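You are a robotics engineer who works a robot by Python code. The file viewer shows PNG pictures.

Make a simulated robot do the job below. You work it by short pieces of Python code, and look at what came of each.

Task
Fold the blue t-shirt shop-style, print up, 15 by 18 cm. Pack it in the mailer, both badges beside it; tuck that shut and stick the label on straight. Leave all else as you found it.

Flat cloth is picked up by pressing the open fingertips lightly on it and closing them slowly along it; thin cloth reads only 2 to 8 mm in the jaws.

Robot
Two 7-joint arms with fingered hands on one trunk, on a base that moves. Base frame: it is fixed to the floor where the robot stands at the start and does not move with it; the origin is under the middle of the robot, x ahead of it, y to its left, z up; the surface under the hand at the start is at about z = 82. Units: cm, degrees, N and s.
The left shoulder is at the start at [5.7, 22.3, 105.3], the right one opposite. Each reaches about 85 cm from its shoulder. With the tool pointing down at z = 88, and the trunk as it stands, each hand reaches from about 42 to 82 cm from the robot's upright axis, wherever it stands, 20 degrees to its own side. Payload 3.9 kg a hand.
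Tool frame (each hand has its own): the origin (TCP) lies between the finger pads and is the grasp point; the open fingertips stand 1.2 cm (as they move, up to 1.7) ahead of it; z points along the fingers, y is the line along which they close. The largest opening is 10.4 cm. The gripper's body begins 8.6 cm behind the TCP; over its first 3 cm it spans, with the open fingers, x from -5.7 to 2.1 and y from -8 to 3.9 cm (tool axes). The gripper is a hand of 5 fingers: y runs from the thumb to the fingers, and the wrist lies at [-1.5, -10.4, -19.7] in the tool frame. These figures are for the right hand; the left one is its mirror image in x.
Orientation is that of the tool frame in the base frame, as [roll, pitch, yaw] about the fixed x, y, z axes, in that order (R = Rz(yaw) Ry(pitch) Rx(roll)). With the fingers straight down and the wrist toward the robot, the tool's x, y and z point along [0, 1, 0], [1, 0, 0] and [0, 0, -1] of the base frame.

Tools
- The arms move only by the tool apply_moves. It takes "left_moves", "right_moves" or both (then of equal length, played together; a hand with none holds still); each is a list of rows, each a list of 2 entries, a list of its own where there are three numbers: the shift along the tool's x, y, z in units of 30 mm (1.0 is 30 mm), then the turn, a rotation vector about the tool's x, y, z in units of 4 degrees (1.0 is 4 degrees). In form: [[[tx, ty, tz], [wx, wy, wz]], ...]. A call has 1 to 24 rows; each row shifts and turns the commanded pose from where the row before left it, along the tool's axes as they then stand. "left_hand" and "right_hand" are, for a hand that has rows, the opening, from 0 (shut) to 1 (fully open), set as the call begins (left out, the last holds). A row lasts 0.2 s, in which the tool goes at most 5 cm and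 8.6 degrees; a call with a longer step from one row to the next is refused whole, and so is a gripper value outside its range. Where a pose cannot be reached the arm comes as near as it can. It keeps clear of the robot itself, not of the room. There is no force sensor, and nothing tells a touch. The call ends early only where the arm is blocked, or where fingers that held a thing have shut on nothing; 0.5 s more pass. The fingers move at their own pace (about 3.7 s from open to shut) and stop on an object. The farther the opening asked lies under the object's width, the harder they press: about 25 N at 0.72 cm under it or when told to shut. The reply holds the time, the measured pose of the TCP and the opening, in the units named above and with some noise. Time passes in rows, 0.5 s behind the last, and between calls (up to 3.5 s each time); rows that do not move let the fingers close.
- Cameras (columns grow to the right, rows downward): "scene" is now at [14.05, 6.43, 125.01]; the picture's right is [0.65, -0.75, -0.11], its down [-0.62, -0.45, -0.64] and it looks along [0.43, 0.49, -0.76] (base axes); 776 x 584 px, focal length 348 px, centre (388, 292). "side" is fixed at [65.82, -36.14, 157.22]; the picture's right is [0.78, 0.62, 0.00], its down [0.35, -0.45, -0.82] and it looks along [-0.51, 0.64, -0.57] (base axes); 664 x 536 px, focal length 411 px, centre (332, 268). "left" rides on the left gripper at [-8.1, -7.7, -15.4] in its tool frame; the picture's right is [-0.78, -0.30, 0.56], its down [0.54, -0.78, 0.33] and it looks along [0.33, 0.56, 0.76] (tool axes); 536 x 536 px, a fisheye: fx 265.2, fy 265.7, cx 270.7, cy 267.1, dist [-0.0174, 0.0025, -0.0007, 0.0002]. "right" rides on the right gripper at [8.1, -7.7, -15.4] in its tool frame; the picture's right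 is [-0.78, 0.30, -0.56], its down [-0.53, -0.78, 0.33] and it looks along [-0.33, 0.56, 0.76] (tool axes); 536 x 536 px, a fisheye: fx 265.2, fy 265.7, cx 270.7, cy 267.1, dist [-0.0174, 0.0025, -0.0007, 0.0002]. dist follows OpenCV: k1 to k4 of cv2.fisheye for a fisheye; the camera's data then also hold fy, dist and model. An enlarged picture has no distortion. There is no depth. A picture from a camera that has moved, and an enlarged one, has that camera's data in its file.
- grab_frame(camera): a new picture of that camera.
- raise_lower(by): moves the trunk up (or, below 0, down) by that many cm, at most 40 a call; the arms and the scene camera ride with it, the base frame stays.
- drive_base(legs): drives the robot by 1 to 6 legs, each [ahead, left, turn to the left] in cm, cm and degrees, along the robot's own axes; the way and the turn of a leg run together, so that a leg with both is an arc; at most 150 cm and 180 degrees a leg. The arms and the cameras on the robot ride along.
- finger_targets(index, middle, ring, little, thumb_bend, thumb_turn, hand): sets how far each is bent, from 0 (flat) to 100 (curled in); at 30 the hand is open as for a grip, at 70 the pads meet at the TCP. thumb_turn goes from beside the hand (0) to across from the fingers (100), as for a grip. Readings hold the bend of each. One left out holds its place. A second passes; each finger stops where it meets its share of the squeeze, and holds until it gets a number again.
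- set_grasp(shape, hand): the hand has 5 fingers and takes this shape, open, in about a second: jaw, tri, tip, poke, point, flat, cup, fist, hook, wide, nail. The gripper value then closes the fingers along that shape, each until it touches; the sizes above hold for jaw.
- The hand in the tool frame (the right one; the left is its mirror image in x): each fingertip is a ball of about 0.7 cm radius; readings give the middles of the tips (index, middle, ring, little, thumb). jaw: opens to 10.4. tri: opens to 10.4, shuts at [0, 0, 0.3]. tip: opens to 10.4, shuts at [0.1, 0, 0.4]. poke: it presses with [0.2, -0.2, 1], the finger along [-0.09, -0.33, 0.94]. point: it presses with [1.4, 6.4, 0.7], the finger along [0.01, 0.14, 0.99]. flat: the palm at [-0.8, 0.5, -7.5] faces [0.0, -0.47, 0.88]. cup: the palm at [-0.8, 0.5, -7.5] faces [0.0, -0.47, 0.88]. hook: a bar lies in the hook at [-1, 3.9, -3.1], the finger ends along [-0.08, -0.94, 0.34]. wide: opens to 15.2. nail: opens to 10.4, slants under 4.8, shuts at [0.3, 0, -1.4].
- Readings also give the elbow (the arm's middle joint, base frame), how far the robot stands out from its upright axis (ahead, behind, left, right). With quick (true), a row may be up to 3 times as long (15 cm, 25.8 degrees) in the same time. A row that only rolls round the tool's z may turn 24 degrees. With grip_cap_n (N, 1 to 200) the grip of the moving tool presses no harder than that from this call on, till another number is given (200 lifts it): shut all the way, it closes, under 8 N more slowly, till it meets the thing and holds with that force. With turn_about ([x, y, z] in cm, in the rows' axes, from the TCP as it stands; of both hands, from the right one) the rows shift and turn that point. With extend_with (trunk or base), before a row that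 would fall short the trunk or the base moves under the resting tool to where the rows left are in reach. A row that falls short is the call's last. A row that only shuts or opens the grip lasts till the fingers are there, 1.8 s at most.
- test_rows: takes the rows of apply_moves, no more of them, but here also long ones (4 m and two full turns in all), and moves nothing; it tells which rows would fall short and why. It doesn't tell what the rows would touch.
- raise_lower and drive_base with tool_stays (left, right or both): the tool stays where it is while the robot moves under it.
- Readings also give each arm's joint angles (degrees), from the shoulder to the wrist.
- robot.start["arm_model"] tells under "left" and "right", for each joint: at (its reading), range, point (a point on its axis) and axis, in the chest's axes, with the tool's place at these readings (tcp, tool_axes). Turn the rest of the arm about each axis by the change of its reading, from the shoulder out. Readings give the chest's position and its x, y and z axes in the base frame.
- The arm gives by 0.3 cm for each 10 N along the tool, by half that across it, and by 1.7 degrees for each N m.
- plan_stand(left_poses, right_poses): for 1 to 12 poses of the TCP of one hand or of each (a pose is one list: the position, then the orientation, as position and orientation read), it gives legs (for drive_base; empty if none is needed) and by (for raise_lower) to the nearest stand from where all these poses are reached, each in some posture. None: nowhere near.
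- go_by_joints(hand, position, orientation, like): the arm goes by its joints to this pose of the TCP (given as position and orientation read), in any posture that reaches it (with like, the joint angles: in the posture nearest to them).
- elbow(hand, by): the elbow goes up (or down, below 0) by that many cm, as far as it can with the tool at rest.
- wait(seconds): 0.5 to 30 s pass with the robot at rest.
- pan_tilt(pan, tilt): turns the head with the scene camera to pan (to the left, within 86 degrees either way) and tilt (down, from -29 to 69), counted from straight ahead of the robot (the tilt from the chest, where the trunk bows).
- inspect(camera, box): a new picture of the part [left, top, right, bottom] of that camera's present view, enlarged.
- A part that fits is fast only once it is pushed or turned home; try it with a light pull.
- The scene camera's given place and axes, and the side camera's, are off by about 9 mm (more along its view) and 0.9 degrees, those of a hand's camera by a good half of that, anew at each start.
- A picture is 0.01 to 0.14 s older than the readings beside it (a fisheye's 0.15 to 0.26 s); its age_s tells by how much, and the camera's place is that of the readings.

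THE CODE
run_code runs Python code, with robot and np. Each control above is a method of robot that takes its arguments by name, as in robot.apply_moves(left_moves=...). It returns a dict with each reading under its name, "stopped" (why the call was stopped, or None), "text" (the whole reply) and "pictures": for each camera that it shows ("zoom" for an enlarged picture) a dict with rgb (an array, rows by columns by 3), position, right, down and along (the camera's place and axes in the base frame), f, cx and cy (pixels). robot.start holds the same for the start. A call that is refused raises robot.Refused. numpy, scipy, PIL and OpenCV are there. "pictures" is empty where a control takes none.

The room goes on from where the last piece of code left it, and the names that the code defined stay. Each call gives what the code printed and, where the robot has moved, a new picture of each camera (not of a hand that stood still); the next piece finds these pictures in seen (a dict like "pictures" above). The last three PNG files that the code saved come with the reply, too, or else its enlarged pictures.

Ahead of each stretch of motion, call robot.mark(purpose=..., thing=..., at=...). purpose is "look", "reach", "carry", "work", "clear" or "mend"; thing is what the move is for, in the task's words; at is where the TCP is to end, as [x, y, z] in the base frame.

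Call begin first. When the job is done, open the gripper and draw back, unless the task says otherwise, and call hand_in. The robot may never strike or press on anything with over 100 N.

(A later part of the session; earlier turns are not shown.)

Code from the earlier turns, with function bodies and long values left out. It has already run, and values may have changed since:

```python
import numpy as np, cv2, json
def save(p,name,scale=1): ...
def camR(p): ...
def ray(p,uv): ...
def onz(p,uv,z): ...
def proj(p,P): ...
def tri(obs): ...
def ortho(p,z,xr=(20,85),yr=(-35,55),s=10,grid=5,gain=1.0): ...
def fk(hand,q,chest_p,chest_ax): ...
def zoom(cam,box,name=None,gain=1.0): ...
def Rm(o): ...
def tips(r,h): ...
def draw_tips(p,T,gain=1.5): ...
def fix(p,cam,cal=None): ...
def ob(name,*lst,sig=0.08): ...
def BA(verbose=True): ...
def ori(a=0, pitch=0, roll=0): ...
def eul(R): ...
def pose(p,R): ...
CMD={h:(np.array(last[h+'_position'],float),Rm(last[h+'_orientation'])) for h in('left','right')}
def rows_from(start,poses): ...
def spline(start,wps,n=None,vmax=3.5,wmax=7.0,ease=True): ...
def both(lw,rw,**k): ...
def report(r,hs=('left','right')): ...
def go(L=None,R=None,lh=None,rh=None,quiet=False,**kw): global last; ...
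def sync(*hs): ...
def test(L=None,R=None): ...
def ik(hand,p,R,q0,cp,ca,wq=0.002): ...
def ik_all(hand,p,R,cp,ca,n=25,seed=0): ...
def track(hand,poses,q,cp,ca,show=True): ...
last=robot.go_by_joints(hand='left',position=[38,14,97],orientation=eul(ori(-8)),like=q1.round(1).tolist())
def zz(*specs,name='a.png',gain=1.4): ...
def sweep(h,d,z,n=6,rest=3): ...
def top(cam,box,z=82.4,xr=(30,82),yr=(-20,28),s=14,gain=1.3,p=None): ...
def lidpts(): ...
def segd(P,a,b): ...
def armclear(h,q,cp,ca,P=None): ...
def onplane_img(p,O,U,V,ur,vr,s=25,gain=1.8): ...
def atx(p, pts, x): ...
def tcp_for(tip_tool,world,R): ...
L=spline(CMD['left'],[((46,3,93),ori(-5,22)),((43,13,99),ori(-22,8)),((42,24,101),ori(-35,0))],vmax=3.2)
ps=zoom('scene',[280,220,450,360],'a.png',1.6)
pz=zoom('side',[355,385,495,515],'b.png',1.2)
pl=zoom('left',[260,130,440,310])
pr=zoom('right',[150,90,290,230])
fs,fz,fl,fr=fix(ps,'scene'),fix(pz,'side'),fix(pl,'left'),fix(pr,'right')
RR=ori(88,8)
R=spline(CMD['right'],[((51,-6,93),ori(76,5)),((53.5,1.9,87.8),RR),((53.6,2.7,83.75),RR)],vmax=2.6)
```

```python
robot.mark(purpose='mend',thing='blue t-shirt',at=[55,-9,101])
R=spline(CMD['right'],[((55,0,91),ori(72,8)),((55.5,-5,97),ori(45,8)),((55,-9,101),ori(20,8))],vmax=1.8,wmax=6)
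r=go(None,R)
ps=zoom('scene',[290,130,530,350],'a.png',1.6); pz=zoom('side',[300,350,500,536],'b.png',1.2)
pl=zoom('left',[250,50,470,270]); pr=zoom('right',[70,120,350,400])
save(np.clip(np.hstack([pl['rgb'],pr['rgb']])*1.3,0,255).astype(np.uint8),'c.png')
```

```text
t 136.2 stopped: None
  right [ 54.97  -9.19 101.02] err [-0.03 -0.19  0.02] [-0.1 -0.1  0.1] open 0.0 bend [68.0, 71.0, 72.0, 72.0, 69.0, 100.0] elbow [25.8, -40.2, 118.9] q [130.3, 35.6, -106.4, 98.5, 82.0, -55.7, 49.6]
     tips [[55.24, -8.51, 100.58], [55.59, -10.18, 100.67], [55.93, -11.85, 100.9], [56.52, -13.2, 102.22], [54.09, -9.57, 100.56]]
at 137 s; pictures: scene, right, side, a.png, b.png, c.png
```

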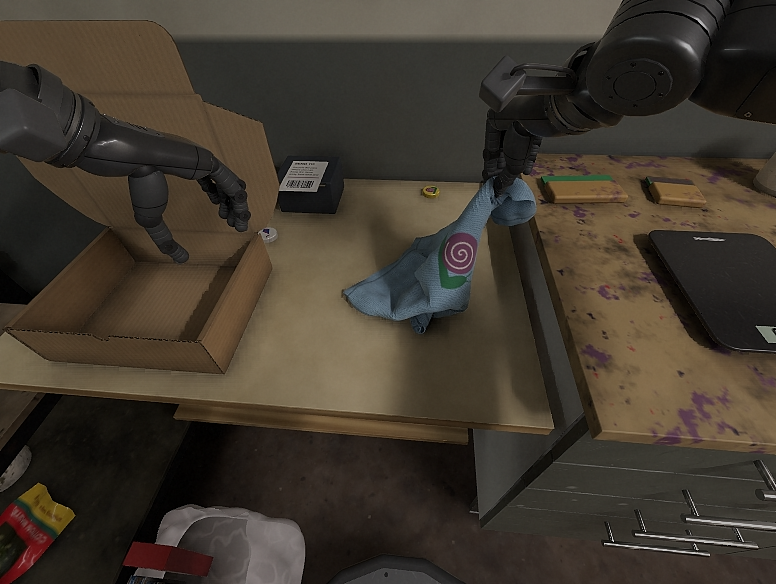

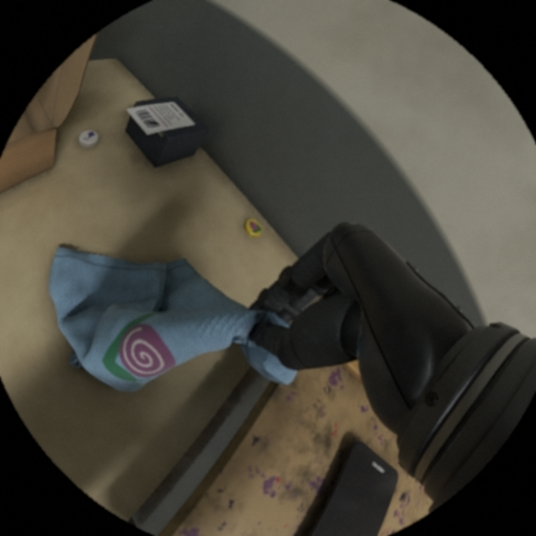

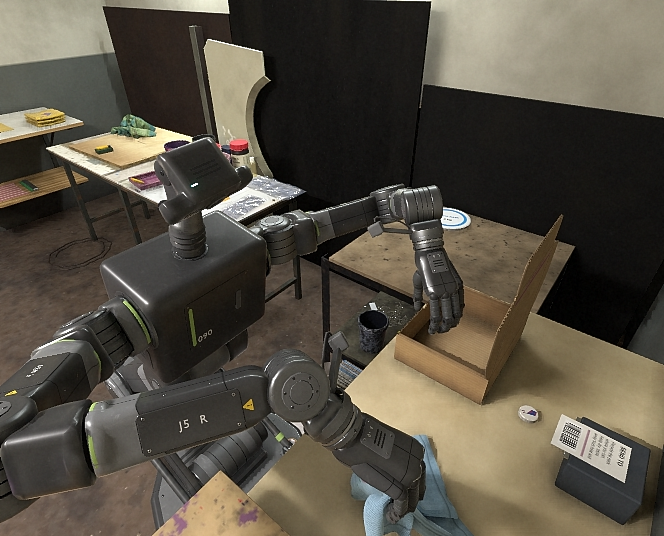

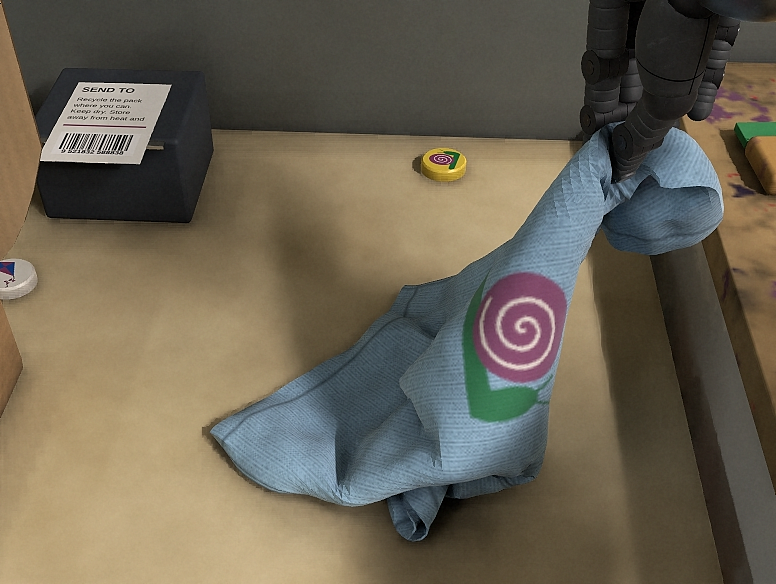

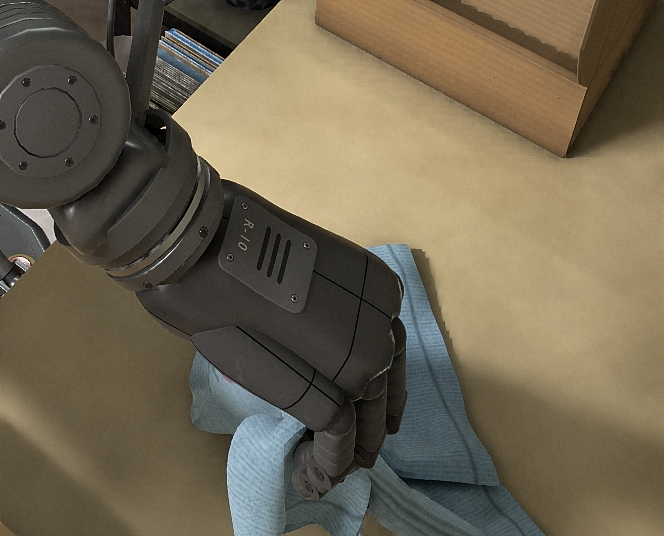

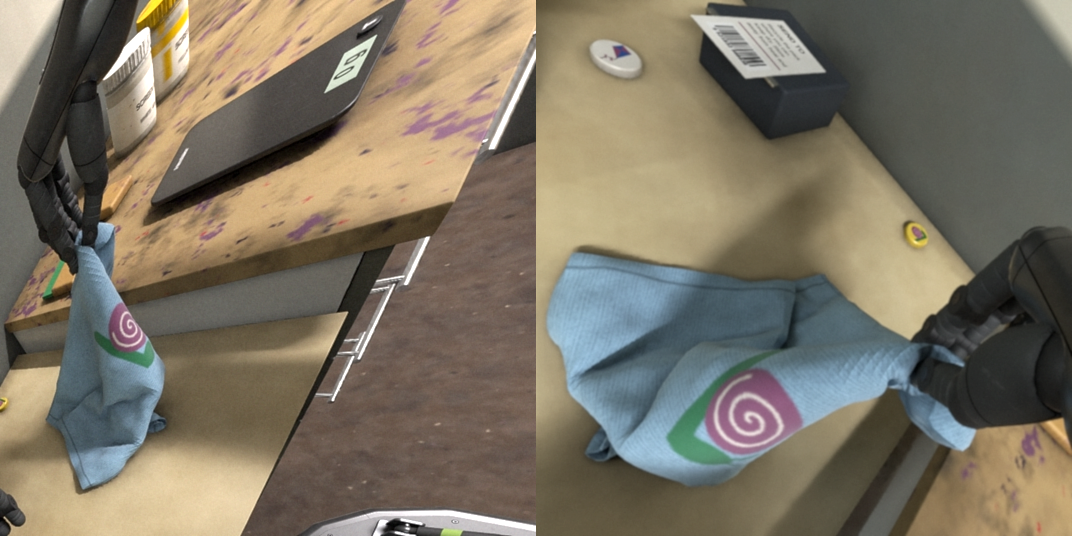

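```python
robot.mark(purpose='mend',thing='blue t-shirt',at=[56,-8,111])
R=spline(CMD['right'],[((56,-8,111),ori(20,12))],vmax=1.8,wmax=6)
r=go(None,R)
ps=zoom('scene',[320,60,600,350],'a.png',1.6); pz=zoom('side',[300,350,500,536],'b.png',1.2)
pl=zoom('left',[250,20,470,240]); pr=zoom('right',[120,220,350,450])
save(np.clip(np.hstack([pl['rgb'],pr['rgb']])*1.3,0,255).astype(np.uint8),'c.png')
```

```text
t 138.6 stopped: None
  right [ 55.95  -8.16 111.09] err [-0.05 -0.16  0.09] [ 0.2 -0.2 -0.1] open 0.0 bend [68.0, 71.0, 72.0, 72.0, 69.0, 100.0] elbow [24.9, -38.4, 122.4] q [136.5, 32.0, -101.5, 89.0, 89.9, -60.2, 42.5]
     tips [[56.25, -7.47, 110.69], [56.59, -9.14, 110.76], [56.91, -10.82, 110.96], [57.41, -12.21, 112.28], [55.1, -8.52, 110.56]]
at 140 s; pictures: scene, right, side, a.png, b.png, c.png
```

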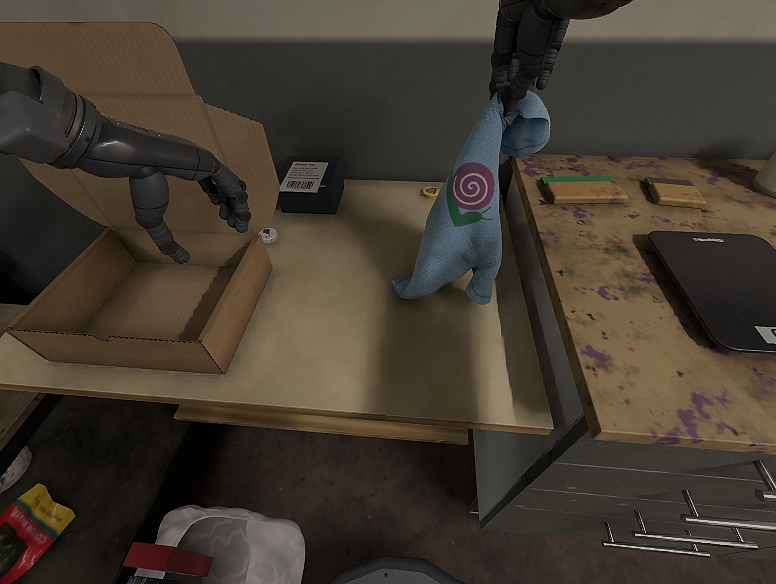

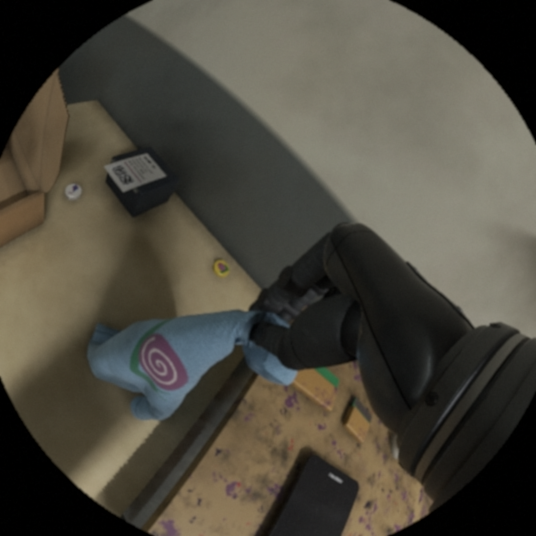

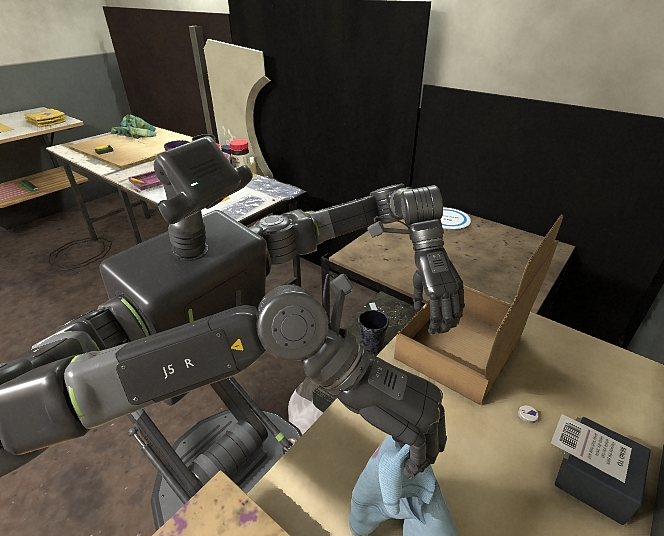

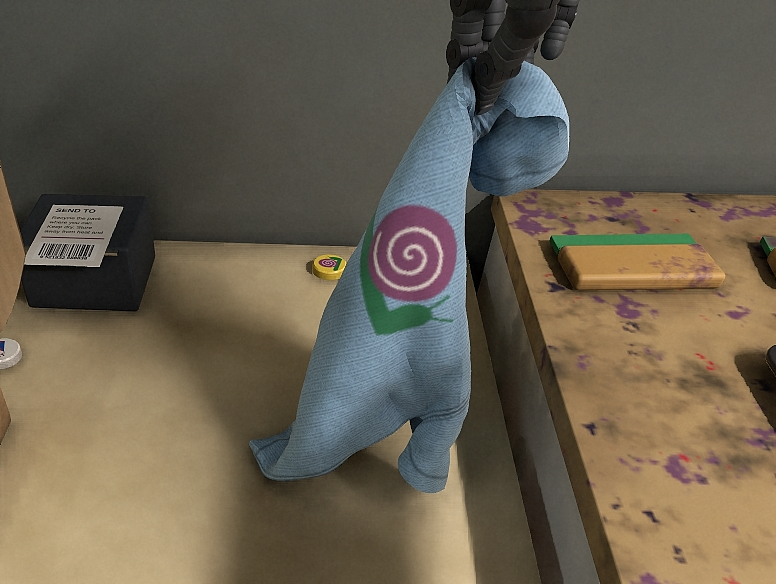

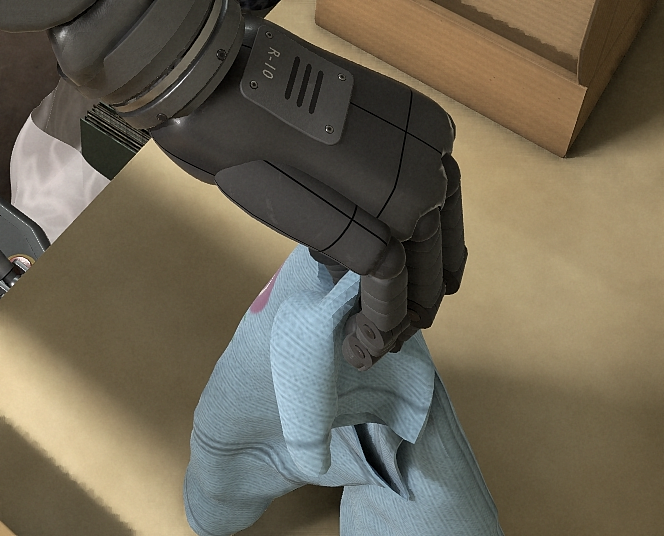

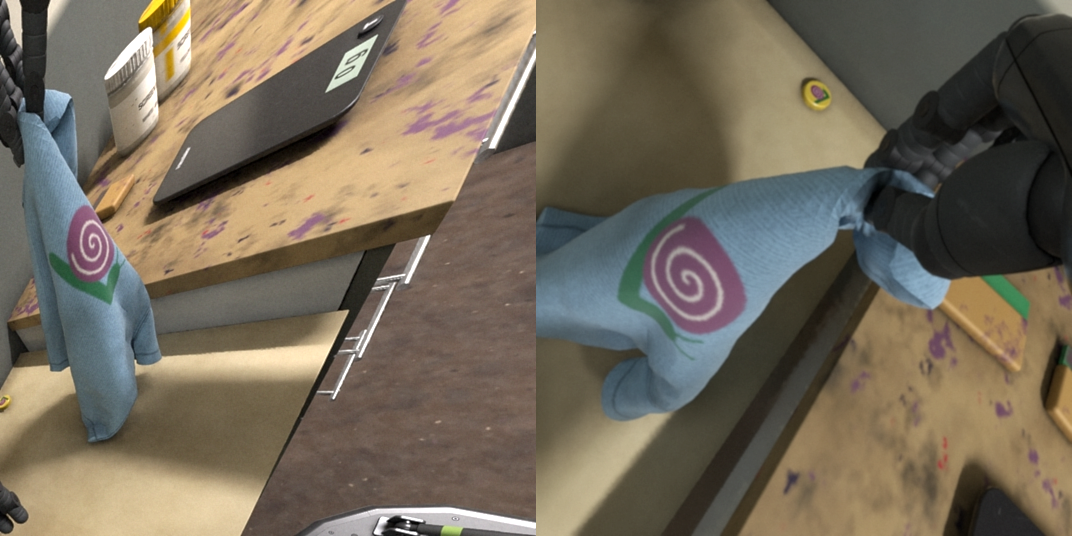

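```python
robot.mark(purpose='mend',thing='blue t-shirt',at=[49,-3,119])
R=spline(CMD['right'],[((52,-5,116),ori(12,16)),((49,-3,119),ori(5,20))],vmax=1.6,wmax=5)
test(None,R)
r=go(None,R)
ps=zoom('scene',[290,0,600,360],'a.png',1.6); pz=zoom('side',[290,310,500,536],'b.png',1.2)
pl=zoom('left',[240,0,480,240]); pr=zoom('right',[120,220,350,450])
save(np.clip(np.hstack([pl['rgb'],pr['rgb']])*1.3,0,255).astype(np.uint8),'c.png')
```

```text
every row is in reach
right fingertips at the last pose, as now bent (base frame): [[49.4, -2.5, 118.7], [49.3, -4.2, 118.7], [49.2, -5.9, 119.0], [49.0, -7.5, 120.2], [48.1, -3.2, 118.4]]
t 141.9 stopped: None
  right [ 48.89  -3.1  119.02] err [-0.11 -0.1   0.02] [0.2 0.1 0.1] open 0.0 bend [68.0, 71.0, 72.0, 72.0, 70.0, 100.0] elbow [21.1, -34.0, 129.1] q [150.9, 23.6, -100.8, 95.9, 84.9, -73.5, 70.6]
     tips [[49.4, -2.5, 118.69], [49.3, -4.21, 118.72], [49.15, -5.92, 118.89], [49.11, -7.4, 120.19], [48.06, -3.22, 118.38]]
at 143 s; pictures: scene, right, side, a.png, b.png, c.png
```

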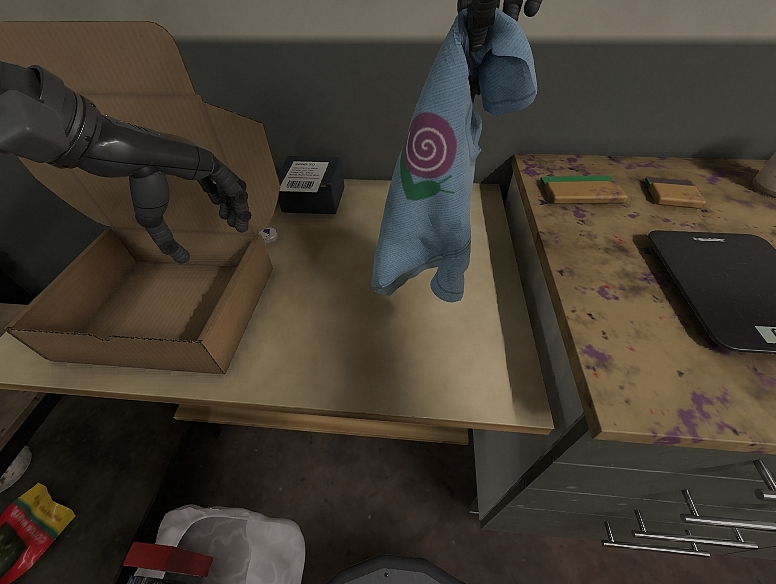

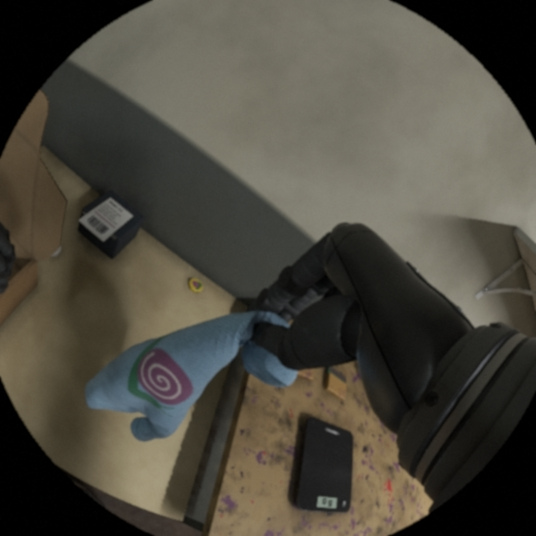

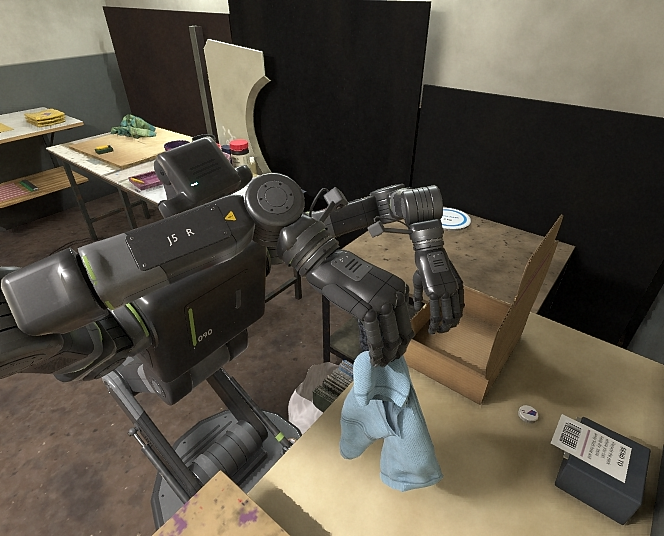

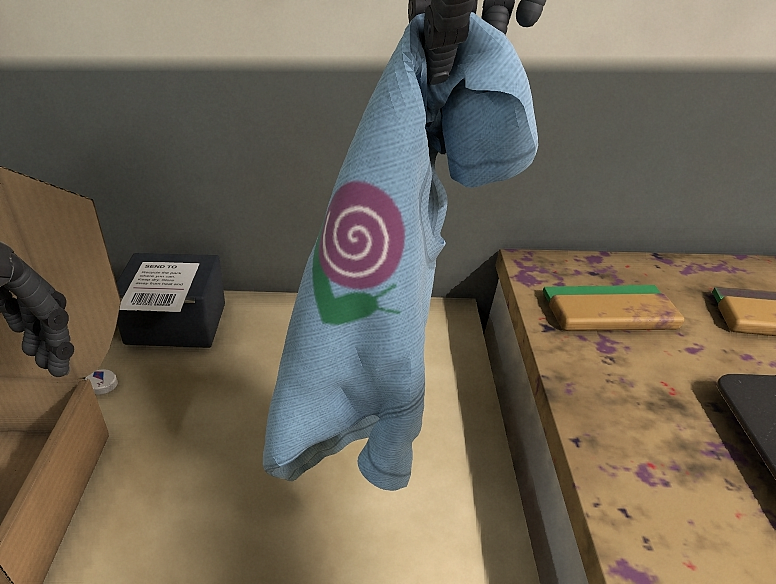

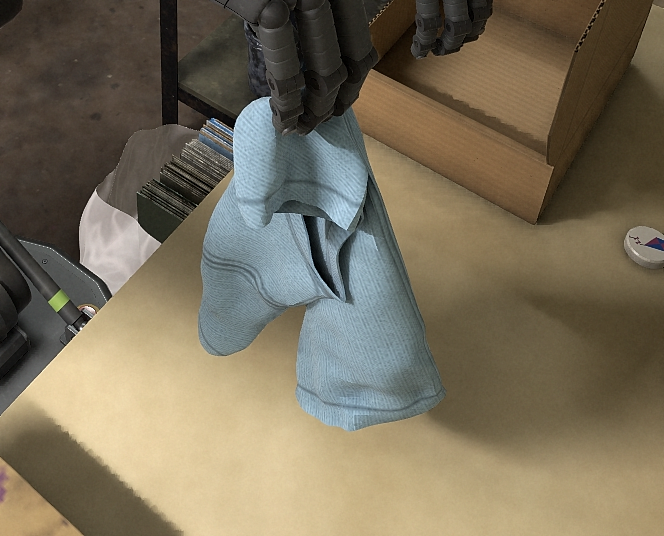

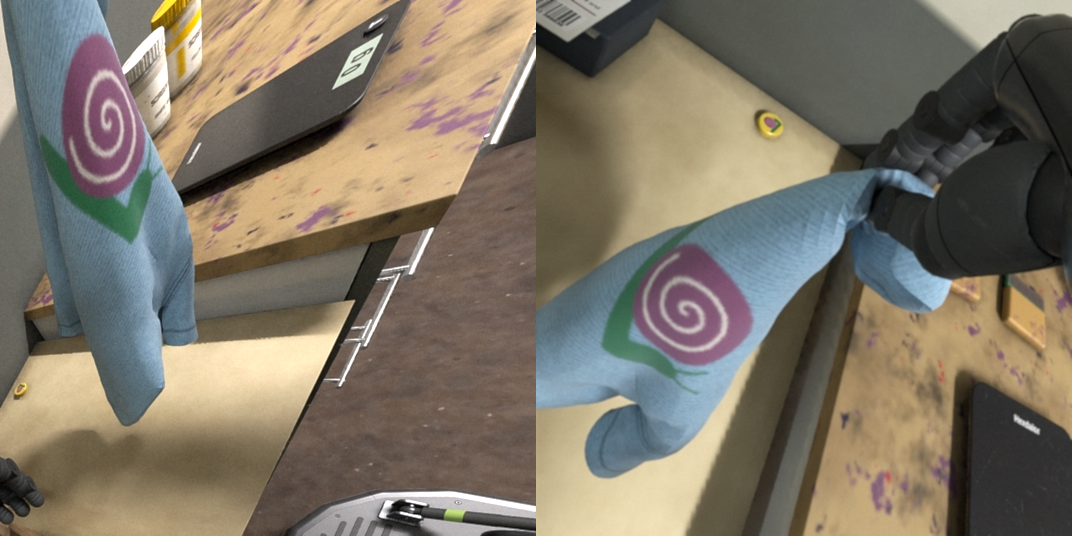

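```python
fs,fz,fl,fr=fix(ps,'scene'),fix(pz,'side'),fix(pl,'left'),fix(pr,'right')
print('cuff',tri([(fs,(392,489)),(fz,(218,355)),(fl,(180,344))]))
print('armhole at ridge',tri([(fs,(412,409)),(fz,(206,258))]))
print('armpit',tri([(fs,(378,416)),(fl,(162,300))]))
print('hem A',tri([(fs,(272,474)),(fl,(130,425))]))
print('snail centre',tri([(fs,(354,236)),(fl,(108,120)),(fr,(152,308))]))
print('collar tip',tri([(fs,(444,243)),(fz,(346,302))]))
cp=np.array(last['chest position']);ca=np.array(last['chest axes'])
for a in (40,55,70):
  for ro in (-45,-60):
    print(a,ro); q=track('left',[((42,18,101),ori(0,0,-15)),((42,10,100),ori(a*0.6,0,ro*0.7)),((45,1,99),ori(a,0,ro))],last['left_joint angles'],cp,ca,show=False)
    track('left',[((46,-1,99),ori(a,0,ro))],q,cp,ca)
track('right',[((50,-4,119),ori(-15,20)),((50,-4,119),ori(-30,20)),((50,-4,119),ori(-45,20))],last['right_joint angles'],cp,ca);
```

```text
cuff (array([43.97, -4.37, 90.11]), array([0.52, 0.55, 0.57]))
armhole at ridge (array([42.29, -4.33, 99.93]), array([0.21, 0.21]))
armpit (array([44.33, -2.12, 97.86]), array([0.29, 0.29]))
hem A (array([46.47,  6.51, 88.26]), array([0.14, 0.14]))
snail centre (array([ 44.37,   0.52, 110.98]), array([0.04, 0.03, 0.05]))
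collar tip (array([ 52.92,  -5.94, 106.77]), array([0.16, 0.16]))
40 -45
   [46 -1 99] e 0.0 q [ 100.   24.  -77.  125.   41. -103.  145.] elb [ 33.  33. 106.] wr [ 28.   4. 112.]
40 -60
   [46 -1 99] e 0.0 q [  89.   27.  -75.  132.   22. -100.  150.] elb [ 31.  35. 100.] wr [ 27.   6. 108.]
55 -45
   [46 -1 99] e 0.0 q [ 108.   16.  -85.  120.   48. -113.  163.] elb [ 33.  29. 110.] wr [ 28.  -1. 112.]
55 -60
   [46 -1 99] e 0.0 q [ 102.   18.  -88.  127.   30. -113.  171.] elb [ 34.  30. 107.] wr [ 25.   1. 108.]
70 -45
   [46 -1 99] e 1.99 q [ 116.   10.  -91.  111.   59. -114.  171.] elb [ 33.  26. 114.] wr [ 30.  -4. 113.]
70 -60
   [46 -1 99] e 3.76 q [ 104.   16.  -87.  122.   35. -114.  171.] elb [ 34.  29. 108.] wr [ 28.  -1. 109.]
   [ 50  -4 119] e 0.0 q [ 153.   14. -106.   88.   85.  -86.   84.] elb [ 21. -29. 131.] wr [ 34.  -1. 134.]
   [ 50  -4 119] e 0.0 q [ 154.    5. -109.   80.   88.  -96.   92.] elb [ 21. -24. 131.] wr [ 35.   3. 134.]
   [ 50  -4 119] e 0.0 q [ 152.   -3. -112.   69.   90. -106.   97.] elb [ 22. -19. 131.] wr [ 37.   7. 134.]
at 143 s; pictures: none, as the robot has not moved
```

```python
print(CMD)
ps={}
for c in ['scene','side','left']:
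    r=robot.grab_frame(camera=c)
    ps[c]=r['pictures'][c]
from PIL import Image
for c in ps:
    Image.fromarray(ps[c]['rgb']).save(f'cur_{c}.png')
print(r['text'][:1500])
```

```text
{'left': (array([ 42.,  24., 101.]), array([[ 5.73576436e-01,  8.19152044e-01,  3.58335825e-17],
       [ 8.19152044e-01, -5.73576436e-01, -8.72596067e-18],
       [ 1.34054100e-17,  3.43581578e-17, -1.00000000e+00]])), 'right': (array([ 49.,  -3., 119.]), array([[-8.71557427e-02,  9.36116807e-01,  3.40718653e-01],
       [ 9.96194698e-01,  8.18996083e-02,  2.98090196e-02],
       [-8.32667268e-17,  3.42020143e-01, -9.39692621e-01]]))}
taken
at 144 s; pictures: cur_scene.png, cur_side.png, cur_left.png
```

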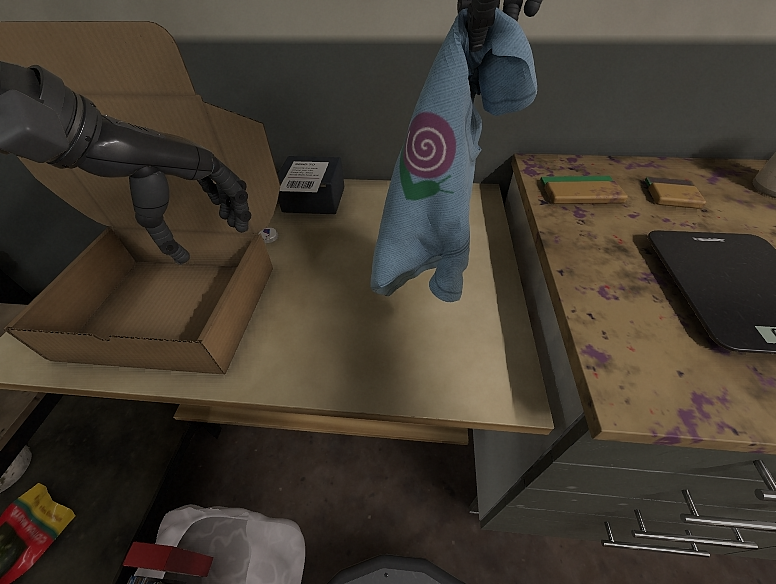

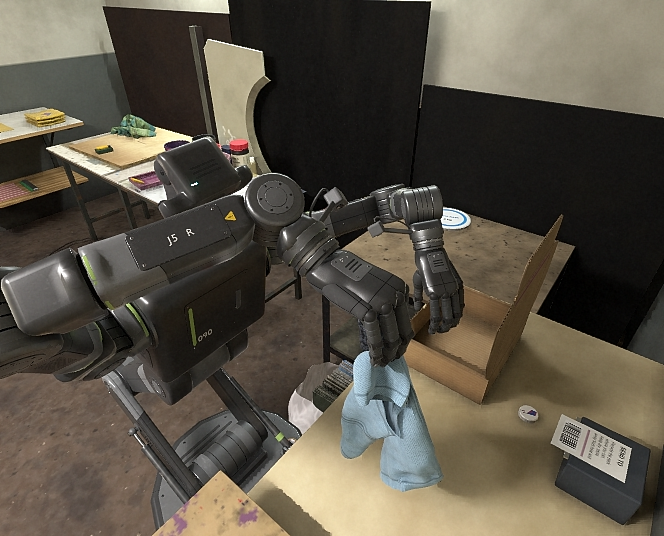

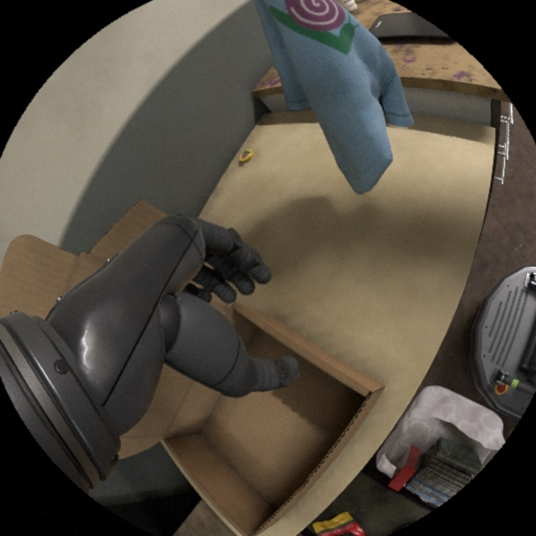

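```python
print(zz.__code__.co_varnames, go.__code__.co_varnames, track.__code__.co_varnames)
zz(('scene',[330,0,590,320]),('side',[310,320,470,500]),name='a.png')
print(last.keys() if isinstance(last,dict) else type(last))
print(last['text'][:2500])
```

```text
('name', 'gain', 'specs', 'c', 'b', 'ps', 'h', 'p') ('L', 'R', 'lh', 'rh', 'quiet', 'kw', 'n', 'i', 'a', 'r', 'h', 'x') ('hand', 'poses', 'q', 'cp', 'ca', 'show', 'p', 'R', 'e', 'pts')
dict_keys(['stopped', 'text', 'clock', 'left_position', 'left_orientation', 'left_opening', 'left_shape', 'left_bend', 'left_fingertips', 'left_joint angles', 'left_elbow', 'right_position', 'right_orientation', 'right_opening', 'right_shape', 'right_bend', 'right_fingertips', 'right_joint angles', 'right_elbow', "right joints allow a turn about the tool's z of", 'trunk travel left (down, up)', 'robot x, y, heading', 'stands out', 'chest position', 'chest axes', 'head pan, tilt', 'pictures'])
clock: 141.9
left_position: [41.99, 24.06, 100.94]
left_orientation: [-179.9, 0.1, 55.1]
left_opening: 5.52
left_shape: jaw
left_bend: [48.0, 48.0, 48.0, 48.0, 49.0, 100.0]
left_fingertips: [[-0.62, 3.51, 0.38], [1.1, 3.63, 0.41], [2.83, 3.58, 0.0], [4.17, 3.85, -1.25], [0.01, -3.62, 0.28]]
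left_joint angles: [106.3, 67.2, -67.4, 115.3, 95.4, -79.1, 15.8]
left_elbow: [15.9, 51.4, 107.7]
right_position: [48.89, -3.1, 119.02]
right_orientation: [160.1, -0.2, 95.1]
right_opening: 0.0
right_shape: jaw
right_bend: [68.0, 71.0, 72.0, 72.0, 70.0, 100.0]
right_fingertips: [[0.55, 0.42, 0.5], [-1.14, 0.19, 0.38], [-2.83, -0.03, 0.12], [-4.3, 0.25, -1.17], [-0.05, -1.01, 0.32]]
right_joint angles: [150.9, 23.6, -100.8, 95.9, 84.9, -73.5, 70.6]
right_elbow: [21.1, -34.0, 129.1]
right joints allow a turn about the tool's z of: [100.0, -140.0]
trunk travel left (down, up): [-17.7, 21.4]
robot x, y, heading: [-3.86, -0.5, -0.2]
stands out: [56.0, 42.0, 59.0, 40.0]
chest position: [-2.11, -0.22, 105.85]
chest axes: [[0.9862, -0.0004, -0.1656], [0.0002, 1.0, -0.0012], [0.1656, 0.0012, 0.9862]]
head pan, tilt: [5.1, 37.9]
at 144 s; pictures: a.png
```

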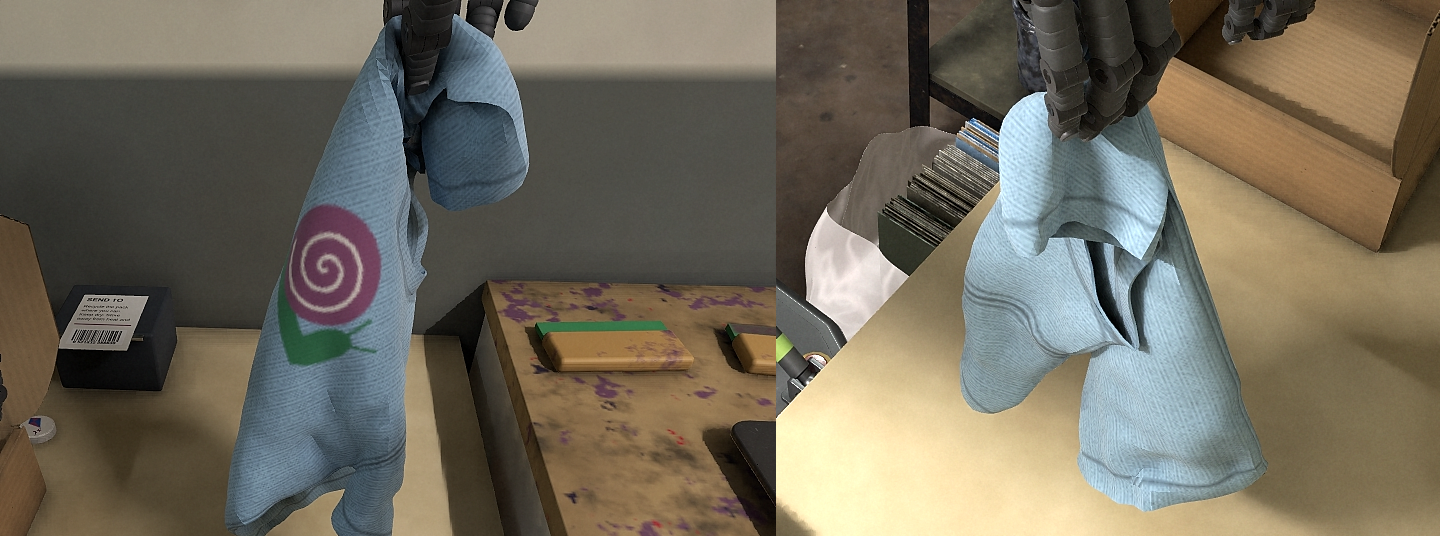

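```python
cp=np.array(last['chest position']); ca=np.array(last['chest axes'])
qL=np.array(last['left_joint angles']); qR=np.array(last['right_joint angles'])
print(robot.start['arm_model']['left'])
Rg=ori(40,0,-50)
G=np.array([44.5,0,100.])
pre=G-11*Rg[:,2]
print(pre,Rg.round(2))
L,R=both([(pre,Rg)],[(np.array([50,-4,119.]),ori(-42,20))])
print(len(L),len(R))
print(L[0] if len(L) else None)
```

```text
{'at': [-19.67, 67.77, 70.54, 120.86, 83.8, -96.97, 9.69], 'range': [[-66.0, 170.0], [-23.0, 147.0], [-147.0, 147.0], [2.0, 144.0], [-164.0, 164.0], [-115.0, 115.0], [-172.0, 172.0]], 'point': [[3.92, 15.11, 0.09], [3.91, 22.06, 0.1], [2.66, 31.17, -3.38], [0.95, 53.12, -10.08], [7.03, 53.43, -2.3], [19.09, 49.93, 13.99], [23.07, 49.95, 10.2]], 'axis': [[0.0004, -1.0, -0.0023], [0.9419, 0.0011, -0.336], [0.1275, -0.9264, 0.3543], [0.7845, -0.1244, -0.6076], [-0.5864, 0.1701, -0.792], [-0.116, -0.9853, -0.1258], [-0.7246, -0.0026, 0.6892]], 'slides': [False, False, False, False, False, False, False], 'tcp': [32.62, 48.5, -3.76], 'tool_axes': [[0.0, 1.0, 0.0038], [0.9865, -0.0006, 0.1639], [0.1639, 0.0038, -0.9865]]}
[ 39.08355736   6.45506498 107.07066371] [[-0.41  0.77  0.49]
 [ 0.49  0.64 -0.59]
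 [-0.77  0.   -0.64]]
17 17
(array([ 41.94039175,  23.64140462, 101.12407638]), array([[ 0.55298187,  0.8331926 ,  0.0010709 ],
       [ 0.83305288, -0.55286462, -0.01906872],
       [-0.01529585,  0.01143677, -0.9998176 ]]))
at 144 s; pictures: none, as the robot has not moved
```

```python
print(test(L,R))
print('left'); track('left',L,qL,cp,ca)
print('right'); track('right',R,qR,cp,ca)
```

```text
every row is in reach
left fingertips at the last pose, as now bent (base frame): [[42.2, 8.2, 107.2], [41.5, 9.1, 105.9], [40.6, 10.2, 104.9], [39.7, 11.7, 104.6], [36.4, 3.9, 106.8]]
right fingertips at the last pose, as now bent (base frame): [[50.7, -4.1, 118.7], [49.4, -5.2, 118.7], [48.0, -6.3, 118.9], [46.8, -7.2, 120.2], [49.3, -3.6, 118.4]]
{'stopped': None, 'text': 'every row is in reach\nleft fingertips at the last pose, as now bent (base frame): [[42.2, 8.2, 107.2], [41.5, 9.1, 105.9], [40.6, 10.2, 104.9], [39.7, 11.7, 104.6], [36.4, 3.9, 106.8]]\nright fingertips at the last pose, as now bent (base frame): [[50.7, -4.1, 118.7], [49.4, -5.2, 118.7], [48.0, -6.3, 118.9], [46.8, -7.2, 120.2], [49.3, -3.6, 118.4]]', 'every row is in reach': '', 'left fingertips at the last pose, as now bent (base frame)': [[42.2, 8.2, 107.2], [41.5, 9.1, 105.9], [40.6, 10.2, 104.9], [39.7, 11.7, 104.6], [36.4, 3.9, 106.8]], 'right fingertips at the last pose, as now bent (base frame)': [[50.7, -4.1, 118.7], [49.4, -5.2, 118.7], [48.0, -6.3, 118.9], [46.8, -7.2, 120.2], [49.3, -3.6, 118.4]], 'pictures': {}}
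left
   [ 41.9  23.6 101.1] e 0.0 q [106.  68. -67. 116.  95. -78.  18.] elb [ 16.  51. 108.] wr [ 34.  31. 121.]
   [ 41.8  22.9 101.4] e 0.0 q [106.  68. -67. 117.  94. -77.  22.] elb [ 16.  51. 108.] wr [ 34.  31. 121.]
   [ 41.6  21.9 101.7] e 0.0 q [106.  68. -67. 119.  93. -76.  29.] elb [ 16.  52. 108.] wr [ 33.  30. 121.]
   [ 41.4  20.7 102.2] e 0.0 q [106.  68. -67. 121.  91. -74.  38.] elb [ 16.  52. 108.] wr [ 32.  29. 120.]
   [ 41.2  19.4 102.6] e 0.0 q [107.  68. -67. 124.  88. -73.  47.] elb [ 16.  51. 108.] wr [ 31.  28. 120.]
   [ 41.   18.2 103. ] e 0.0 q [107.  67. -66. 126.  85. -73.  56.] elb [ 16.  51. 108.] wr [ 30.  27. 120.]
   [ 40.8  17.  103.4] e 0.0 q [107.  67. -66. 129.  82. -73.  66.] elb [ 16.  51. 108.] wr [ 29.  26. 120.]
   [ 40.6  15.8 103.8] e 0.0 q [107.  65. -66. 131.  79. -74.  75.] elb [ 17.  51. 108.] wr [ 28.  25. 120.]
   [ 40.4  14.6 104.2] e 0.0 q [108.  64. -66. 133.  75. -76.  85.] elb [ 18.  50. 108.] wr [ 27.  24. 119.]
   [ 40.2  13.4 104.7] e 0.0 q [108.  62. -66. 135.  72. -78.  95.] elb [ 19.  50. 109.] wr [ 26.  22. 119.]
   [ 40.   12.2 105.1] e 0.0 q [109.  59. -66. 137.  69. -82. 105.] elb [ 20.  49. 109.] wr [ 25.  21. 119.]
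   [ 39.8  11.  105.5] e 0.0 q [110.  56. -66. 139.  66. -86. 115.] elb [ 21.  48. 110.] wr [ 24.  19. 119.]
   [ 39.6   9.8 105.9] e 0.0 q [111.  52. -67. 140.  64. -90. 124.] elb [ 23.  46. 110.] wr [ 23.  17. 119.]
   [ 39.4   8.6 106.3] e 0.0 q [112.  47. -67. 141.  62. -95. 134.] elb [ 25.  45. 111.] wr [ 22.  15. 119.]
   [ 39.3   7.5 106.7] e 0.0 q [ 113.   43.  -68.  141.   61. -100.  142.] elb [ 26.  43. 112.] wr [ 21.  14. 119.]
   [ 39.1   6.8 106.9] e 0.0 q [ 113.   40.  -68.  141.   60. -103.  148.] elb [ 27.  42. 112.] wr [ 21.  13. 119.]
   [ 39.1   6.5 107.1] e 0.0 q [ 113.   39.  -68.  141.   60. -104.  150.] elb [ 27.  41. 112.] wr [ 21.  12. 119.]
right
   [ 49.  -3. 119.] e 0.0 q [ 151.   22. -101.   95.   85.  -74.   72.] elb [ 21. -33. 129.] wr [ 33.  -6. 134.]
   [ 49.1  -3.1 119. ] e 0.0 q [ 151.   21. -102.   95.   85.  -75.   73.] elb [ 21. -33. 130.] wr [ 33.  -5. 134.]
   [ 49.1  -3.1 119. ] e 0.0 q [ 152.   20. -102.   94.   84.  -77.   75.] elb [ 21. -32. 130.] wr [ 33.  -4. 134.]
   [ 49.2  -3.2 119. ] e 0.0 q [ 152.   19. -103.   93.   84.  -79.   78.] elb [ 21. -31. 130.] wr [ 33.  -4. 134.]
   [ 49.3  -3.3 119. ] e 0.0 q [ 153.   17. -104.   92.   85.  -81.   80.] elb [ 21. -31. 131.] wr [ 33.  -3. 134.]
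   [ 49.3  -3.3 119. ] e 0.0 q [ 153.   15. -104.   91.   85.  -83.   82.] elb [ 21. -30. 131.] wr [ 33.  -2. 134.]
   [ 49.4  -3.4 119. ] e 0.0 q [ 154.   14. -105.   89.   85.  -85.   84.] elb [ 21. -29. 131.] wr [ 33.  -1. 134.]
   [ 49.5  -3.5 119. ] e 0.0 q [ 154.   12. -106.   88.   86.  -87.   86.] elb [ 21. -28. 131.] wr [ 33.  -0. 134.]
   [ 49.5  -3.5 119. ] e 0.0 q [ 154.   10. -107.   86.   86.  -90.   88.] elb [ 21. -27. 131.] wr [ 33.   1. 134.]
   [ 49.6  -3.6 119. ] e 0.0 q [ 154.    9. -107.   84.   87.  -92.   89.] elb [ 21. -26. 132.] wr [ 34.   2. 134.]
   [ 49.7  -3.7 119. ] e 0.0 q [ 154.    7. -108.   82.   87.  -94.   91.] elb [ 21. -25. 132.] wr [ 34.   2. 134.]
   [ 49.7  -3.7 119. ] e 0.0 q [ 154.    5. -109.   80.   88.  -96.   92.] elb [ 21. -24. 132.] wr [ 35.   3. 134.]
   [ 49.8  -3.8 119. ] e 0.0 q [ 154.    4. -109.   78.   89.  -98.   93.] elb [ 21. -23. 132.] wr [ 35.   4. 134.]
   [ 49.9  -3.9 119. ] e 0.0 q [ 154.    2. -110.   76.   89. -100.   94.] elb [ 22. -22. 131.] wr [ 36.   5. 134.]
   [ 49.9  -3.9 119. ] e 0.0 q [ 153.    0. -111.   73.   90. -102.   95.] elb [ 22. -21. 131.] wr [ 36.   5. 134.]
   [ 50.  -4. 119.] e 0.0 q [ 153.   -1. -111.   72.   90. -103.   96.] elb [ 22. -21. 131.] wr [ 37.   6. 134.]
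   [ 50.  -4. 119.] e 0.0 q [ 153.   -1. -112.   71.   90. -103.   96.] elb [ 22. -20. 131.] wr [ 37.   6. 134.]
at 144 s; pictures: scene, side
```

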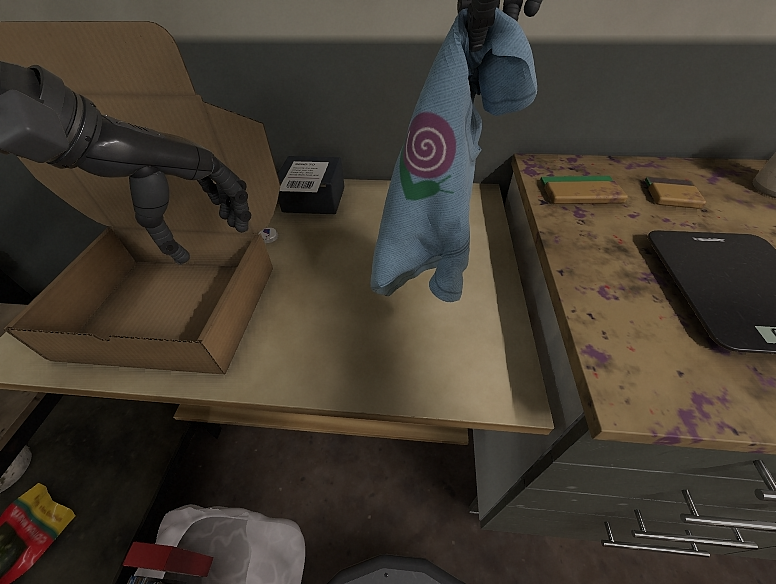

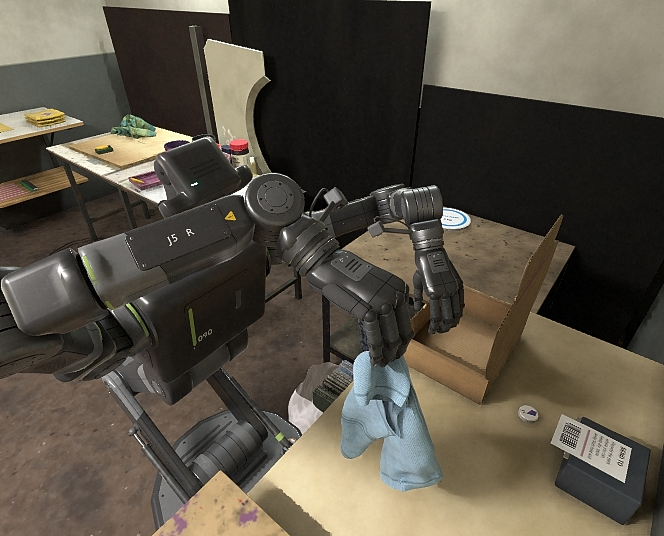

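```python
G=np.array([48.5,0,100.])
pre=G-10*Rg[:,2]
L,R=both([(pre,Rg)],[(np.array([54,-4,119.]),ori(-42,20))])
t=test(L,R)
robot.mark(purpose='mend',thing='blue t-shirt (take its second shoulder)',at=pre.round(1).tolist())
r=go(L,R,lh=0.7)
```

```text
every row is in reach
left fingertips at the last pose, as now bent (base frame): [[46.6, 7.6, 106.6], [46.0, 8.5, 105.3], [45.1, 9.6, 104.3], [44.2, 11.2, 104.0], [40.8, 3.3, 106.2]]
right fingertips at the last pose, as now bent (base frame): [[54.7, -4.1, 118.7], [53.4, -5.2, 118.7], [52.0, -6.3, 119.0], [50.8, -7.2, 120.2], [53.3, -3.6, 118.4]]
t 147.9 stopped: None
  left [ 43.55   5.93 106.39] err [-0.03  0.06 -0.04] [-0.2 -0.  -0.1] open 7.26 bend [42.0, 42.0, 42.0, 43.0, 42.0, 99.0] elbow [27.9, 40.8, 111.0] q [110.2, 38.4, -71.4, 133.7, 53.8, -99.2, 145.1]
     tips [[47.3, 8.12, 106.57], [46.57, 8.99, 105.25], [45.77, 10.14, 104.25], [44.49, 11.61, 103.99], [40.27, 2.88, 106.21]]
  right [ 53.89  -4.1  119.04] err [-0.11 -0.1   0.04] [-0.3 -0.  -0.2] open 0.0 bend [69.0, 71.0, 72.0, 72.0, 70.0, 100.0] elbow [24.7, -19.5, 128.5] q [145.6, -2.2, -106.7, 62.3, 80.5, -105.1, 90.3]
     tips [[54.68, -4.07, 118.71], [53.35, -5.15, 118.75], [52.0, -6.21, 118.93], [50.88, -7.17, 120.24], [53.34, -3.65, 118.47]]
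at 148 s; pictures: scene, right, left, side
```

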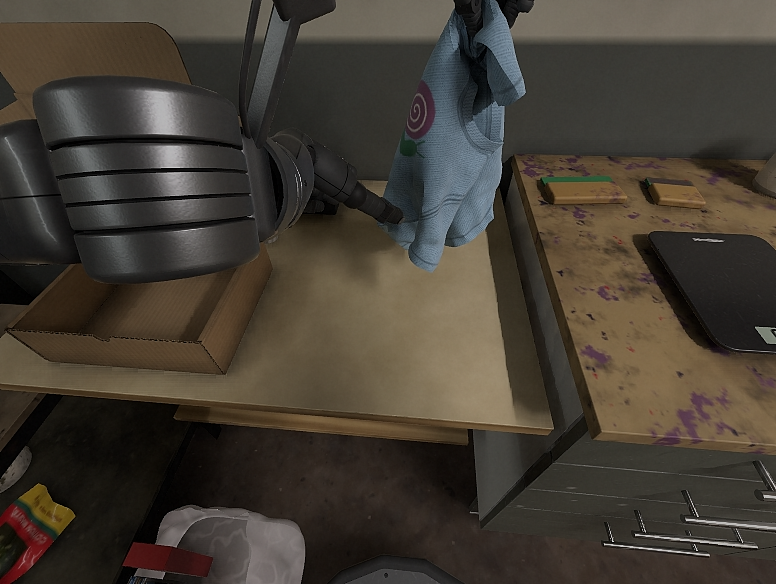

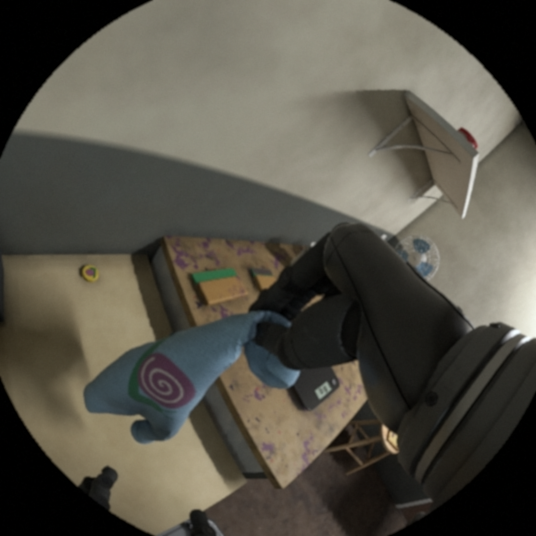

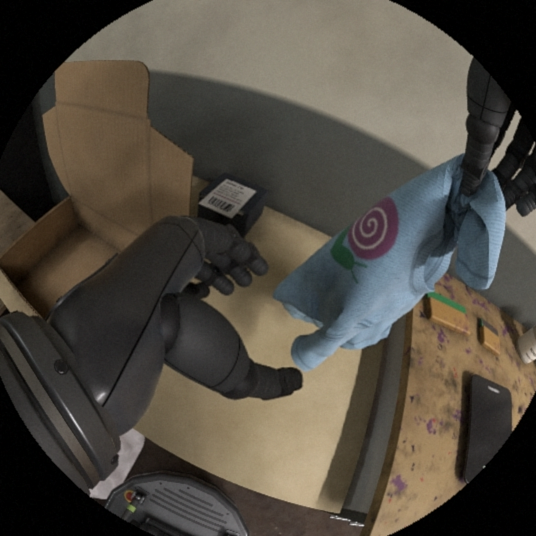

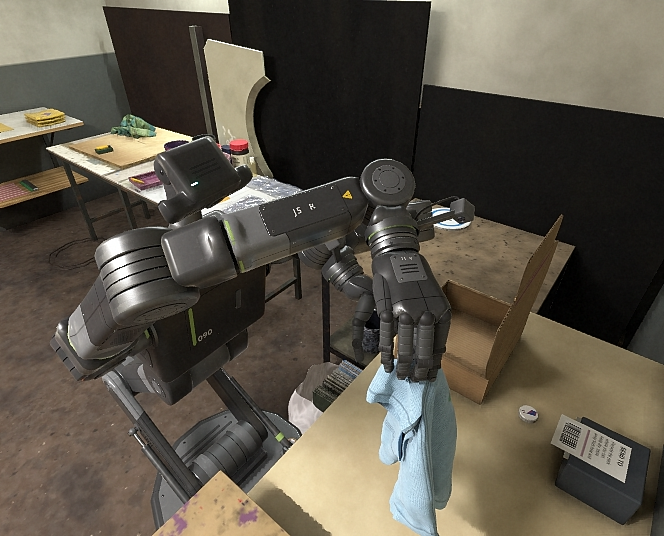

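```python
A=zoom('scene',[350,60,560,290],'a.png',1.4)
B=zoom('left',[250,170,470,400],'b.png',1.4)
C=zoom('right',[60,300,300,470],'c.png',1.6)
print(type(A), A.keys() if isinstance(A,dict) else None, A['rgb'].shape,B['rgb'].shape,C['rgb'].shape)
```

```text
<class 'dict'> dict_keys(['position', 'right', 'down', 'along', 'f', 'cx', 'cy', 'age_s', 'rgb']) (584, 776, 3) (536, 536, 3) (536, 536, 3)
at 149 s; pictures: a.png, b.png, c.png
```

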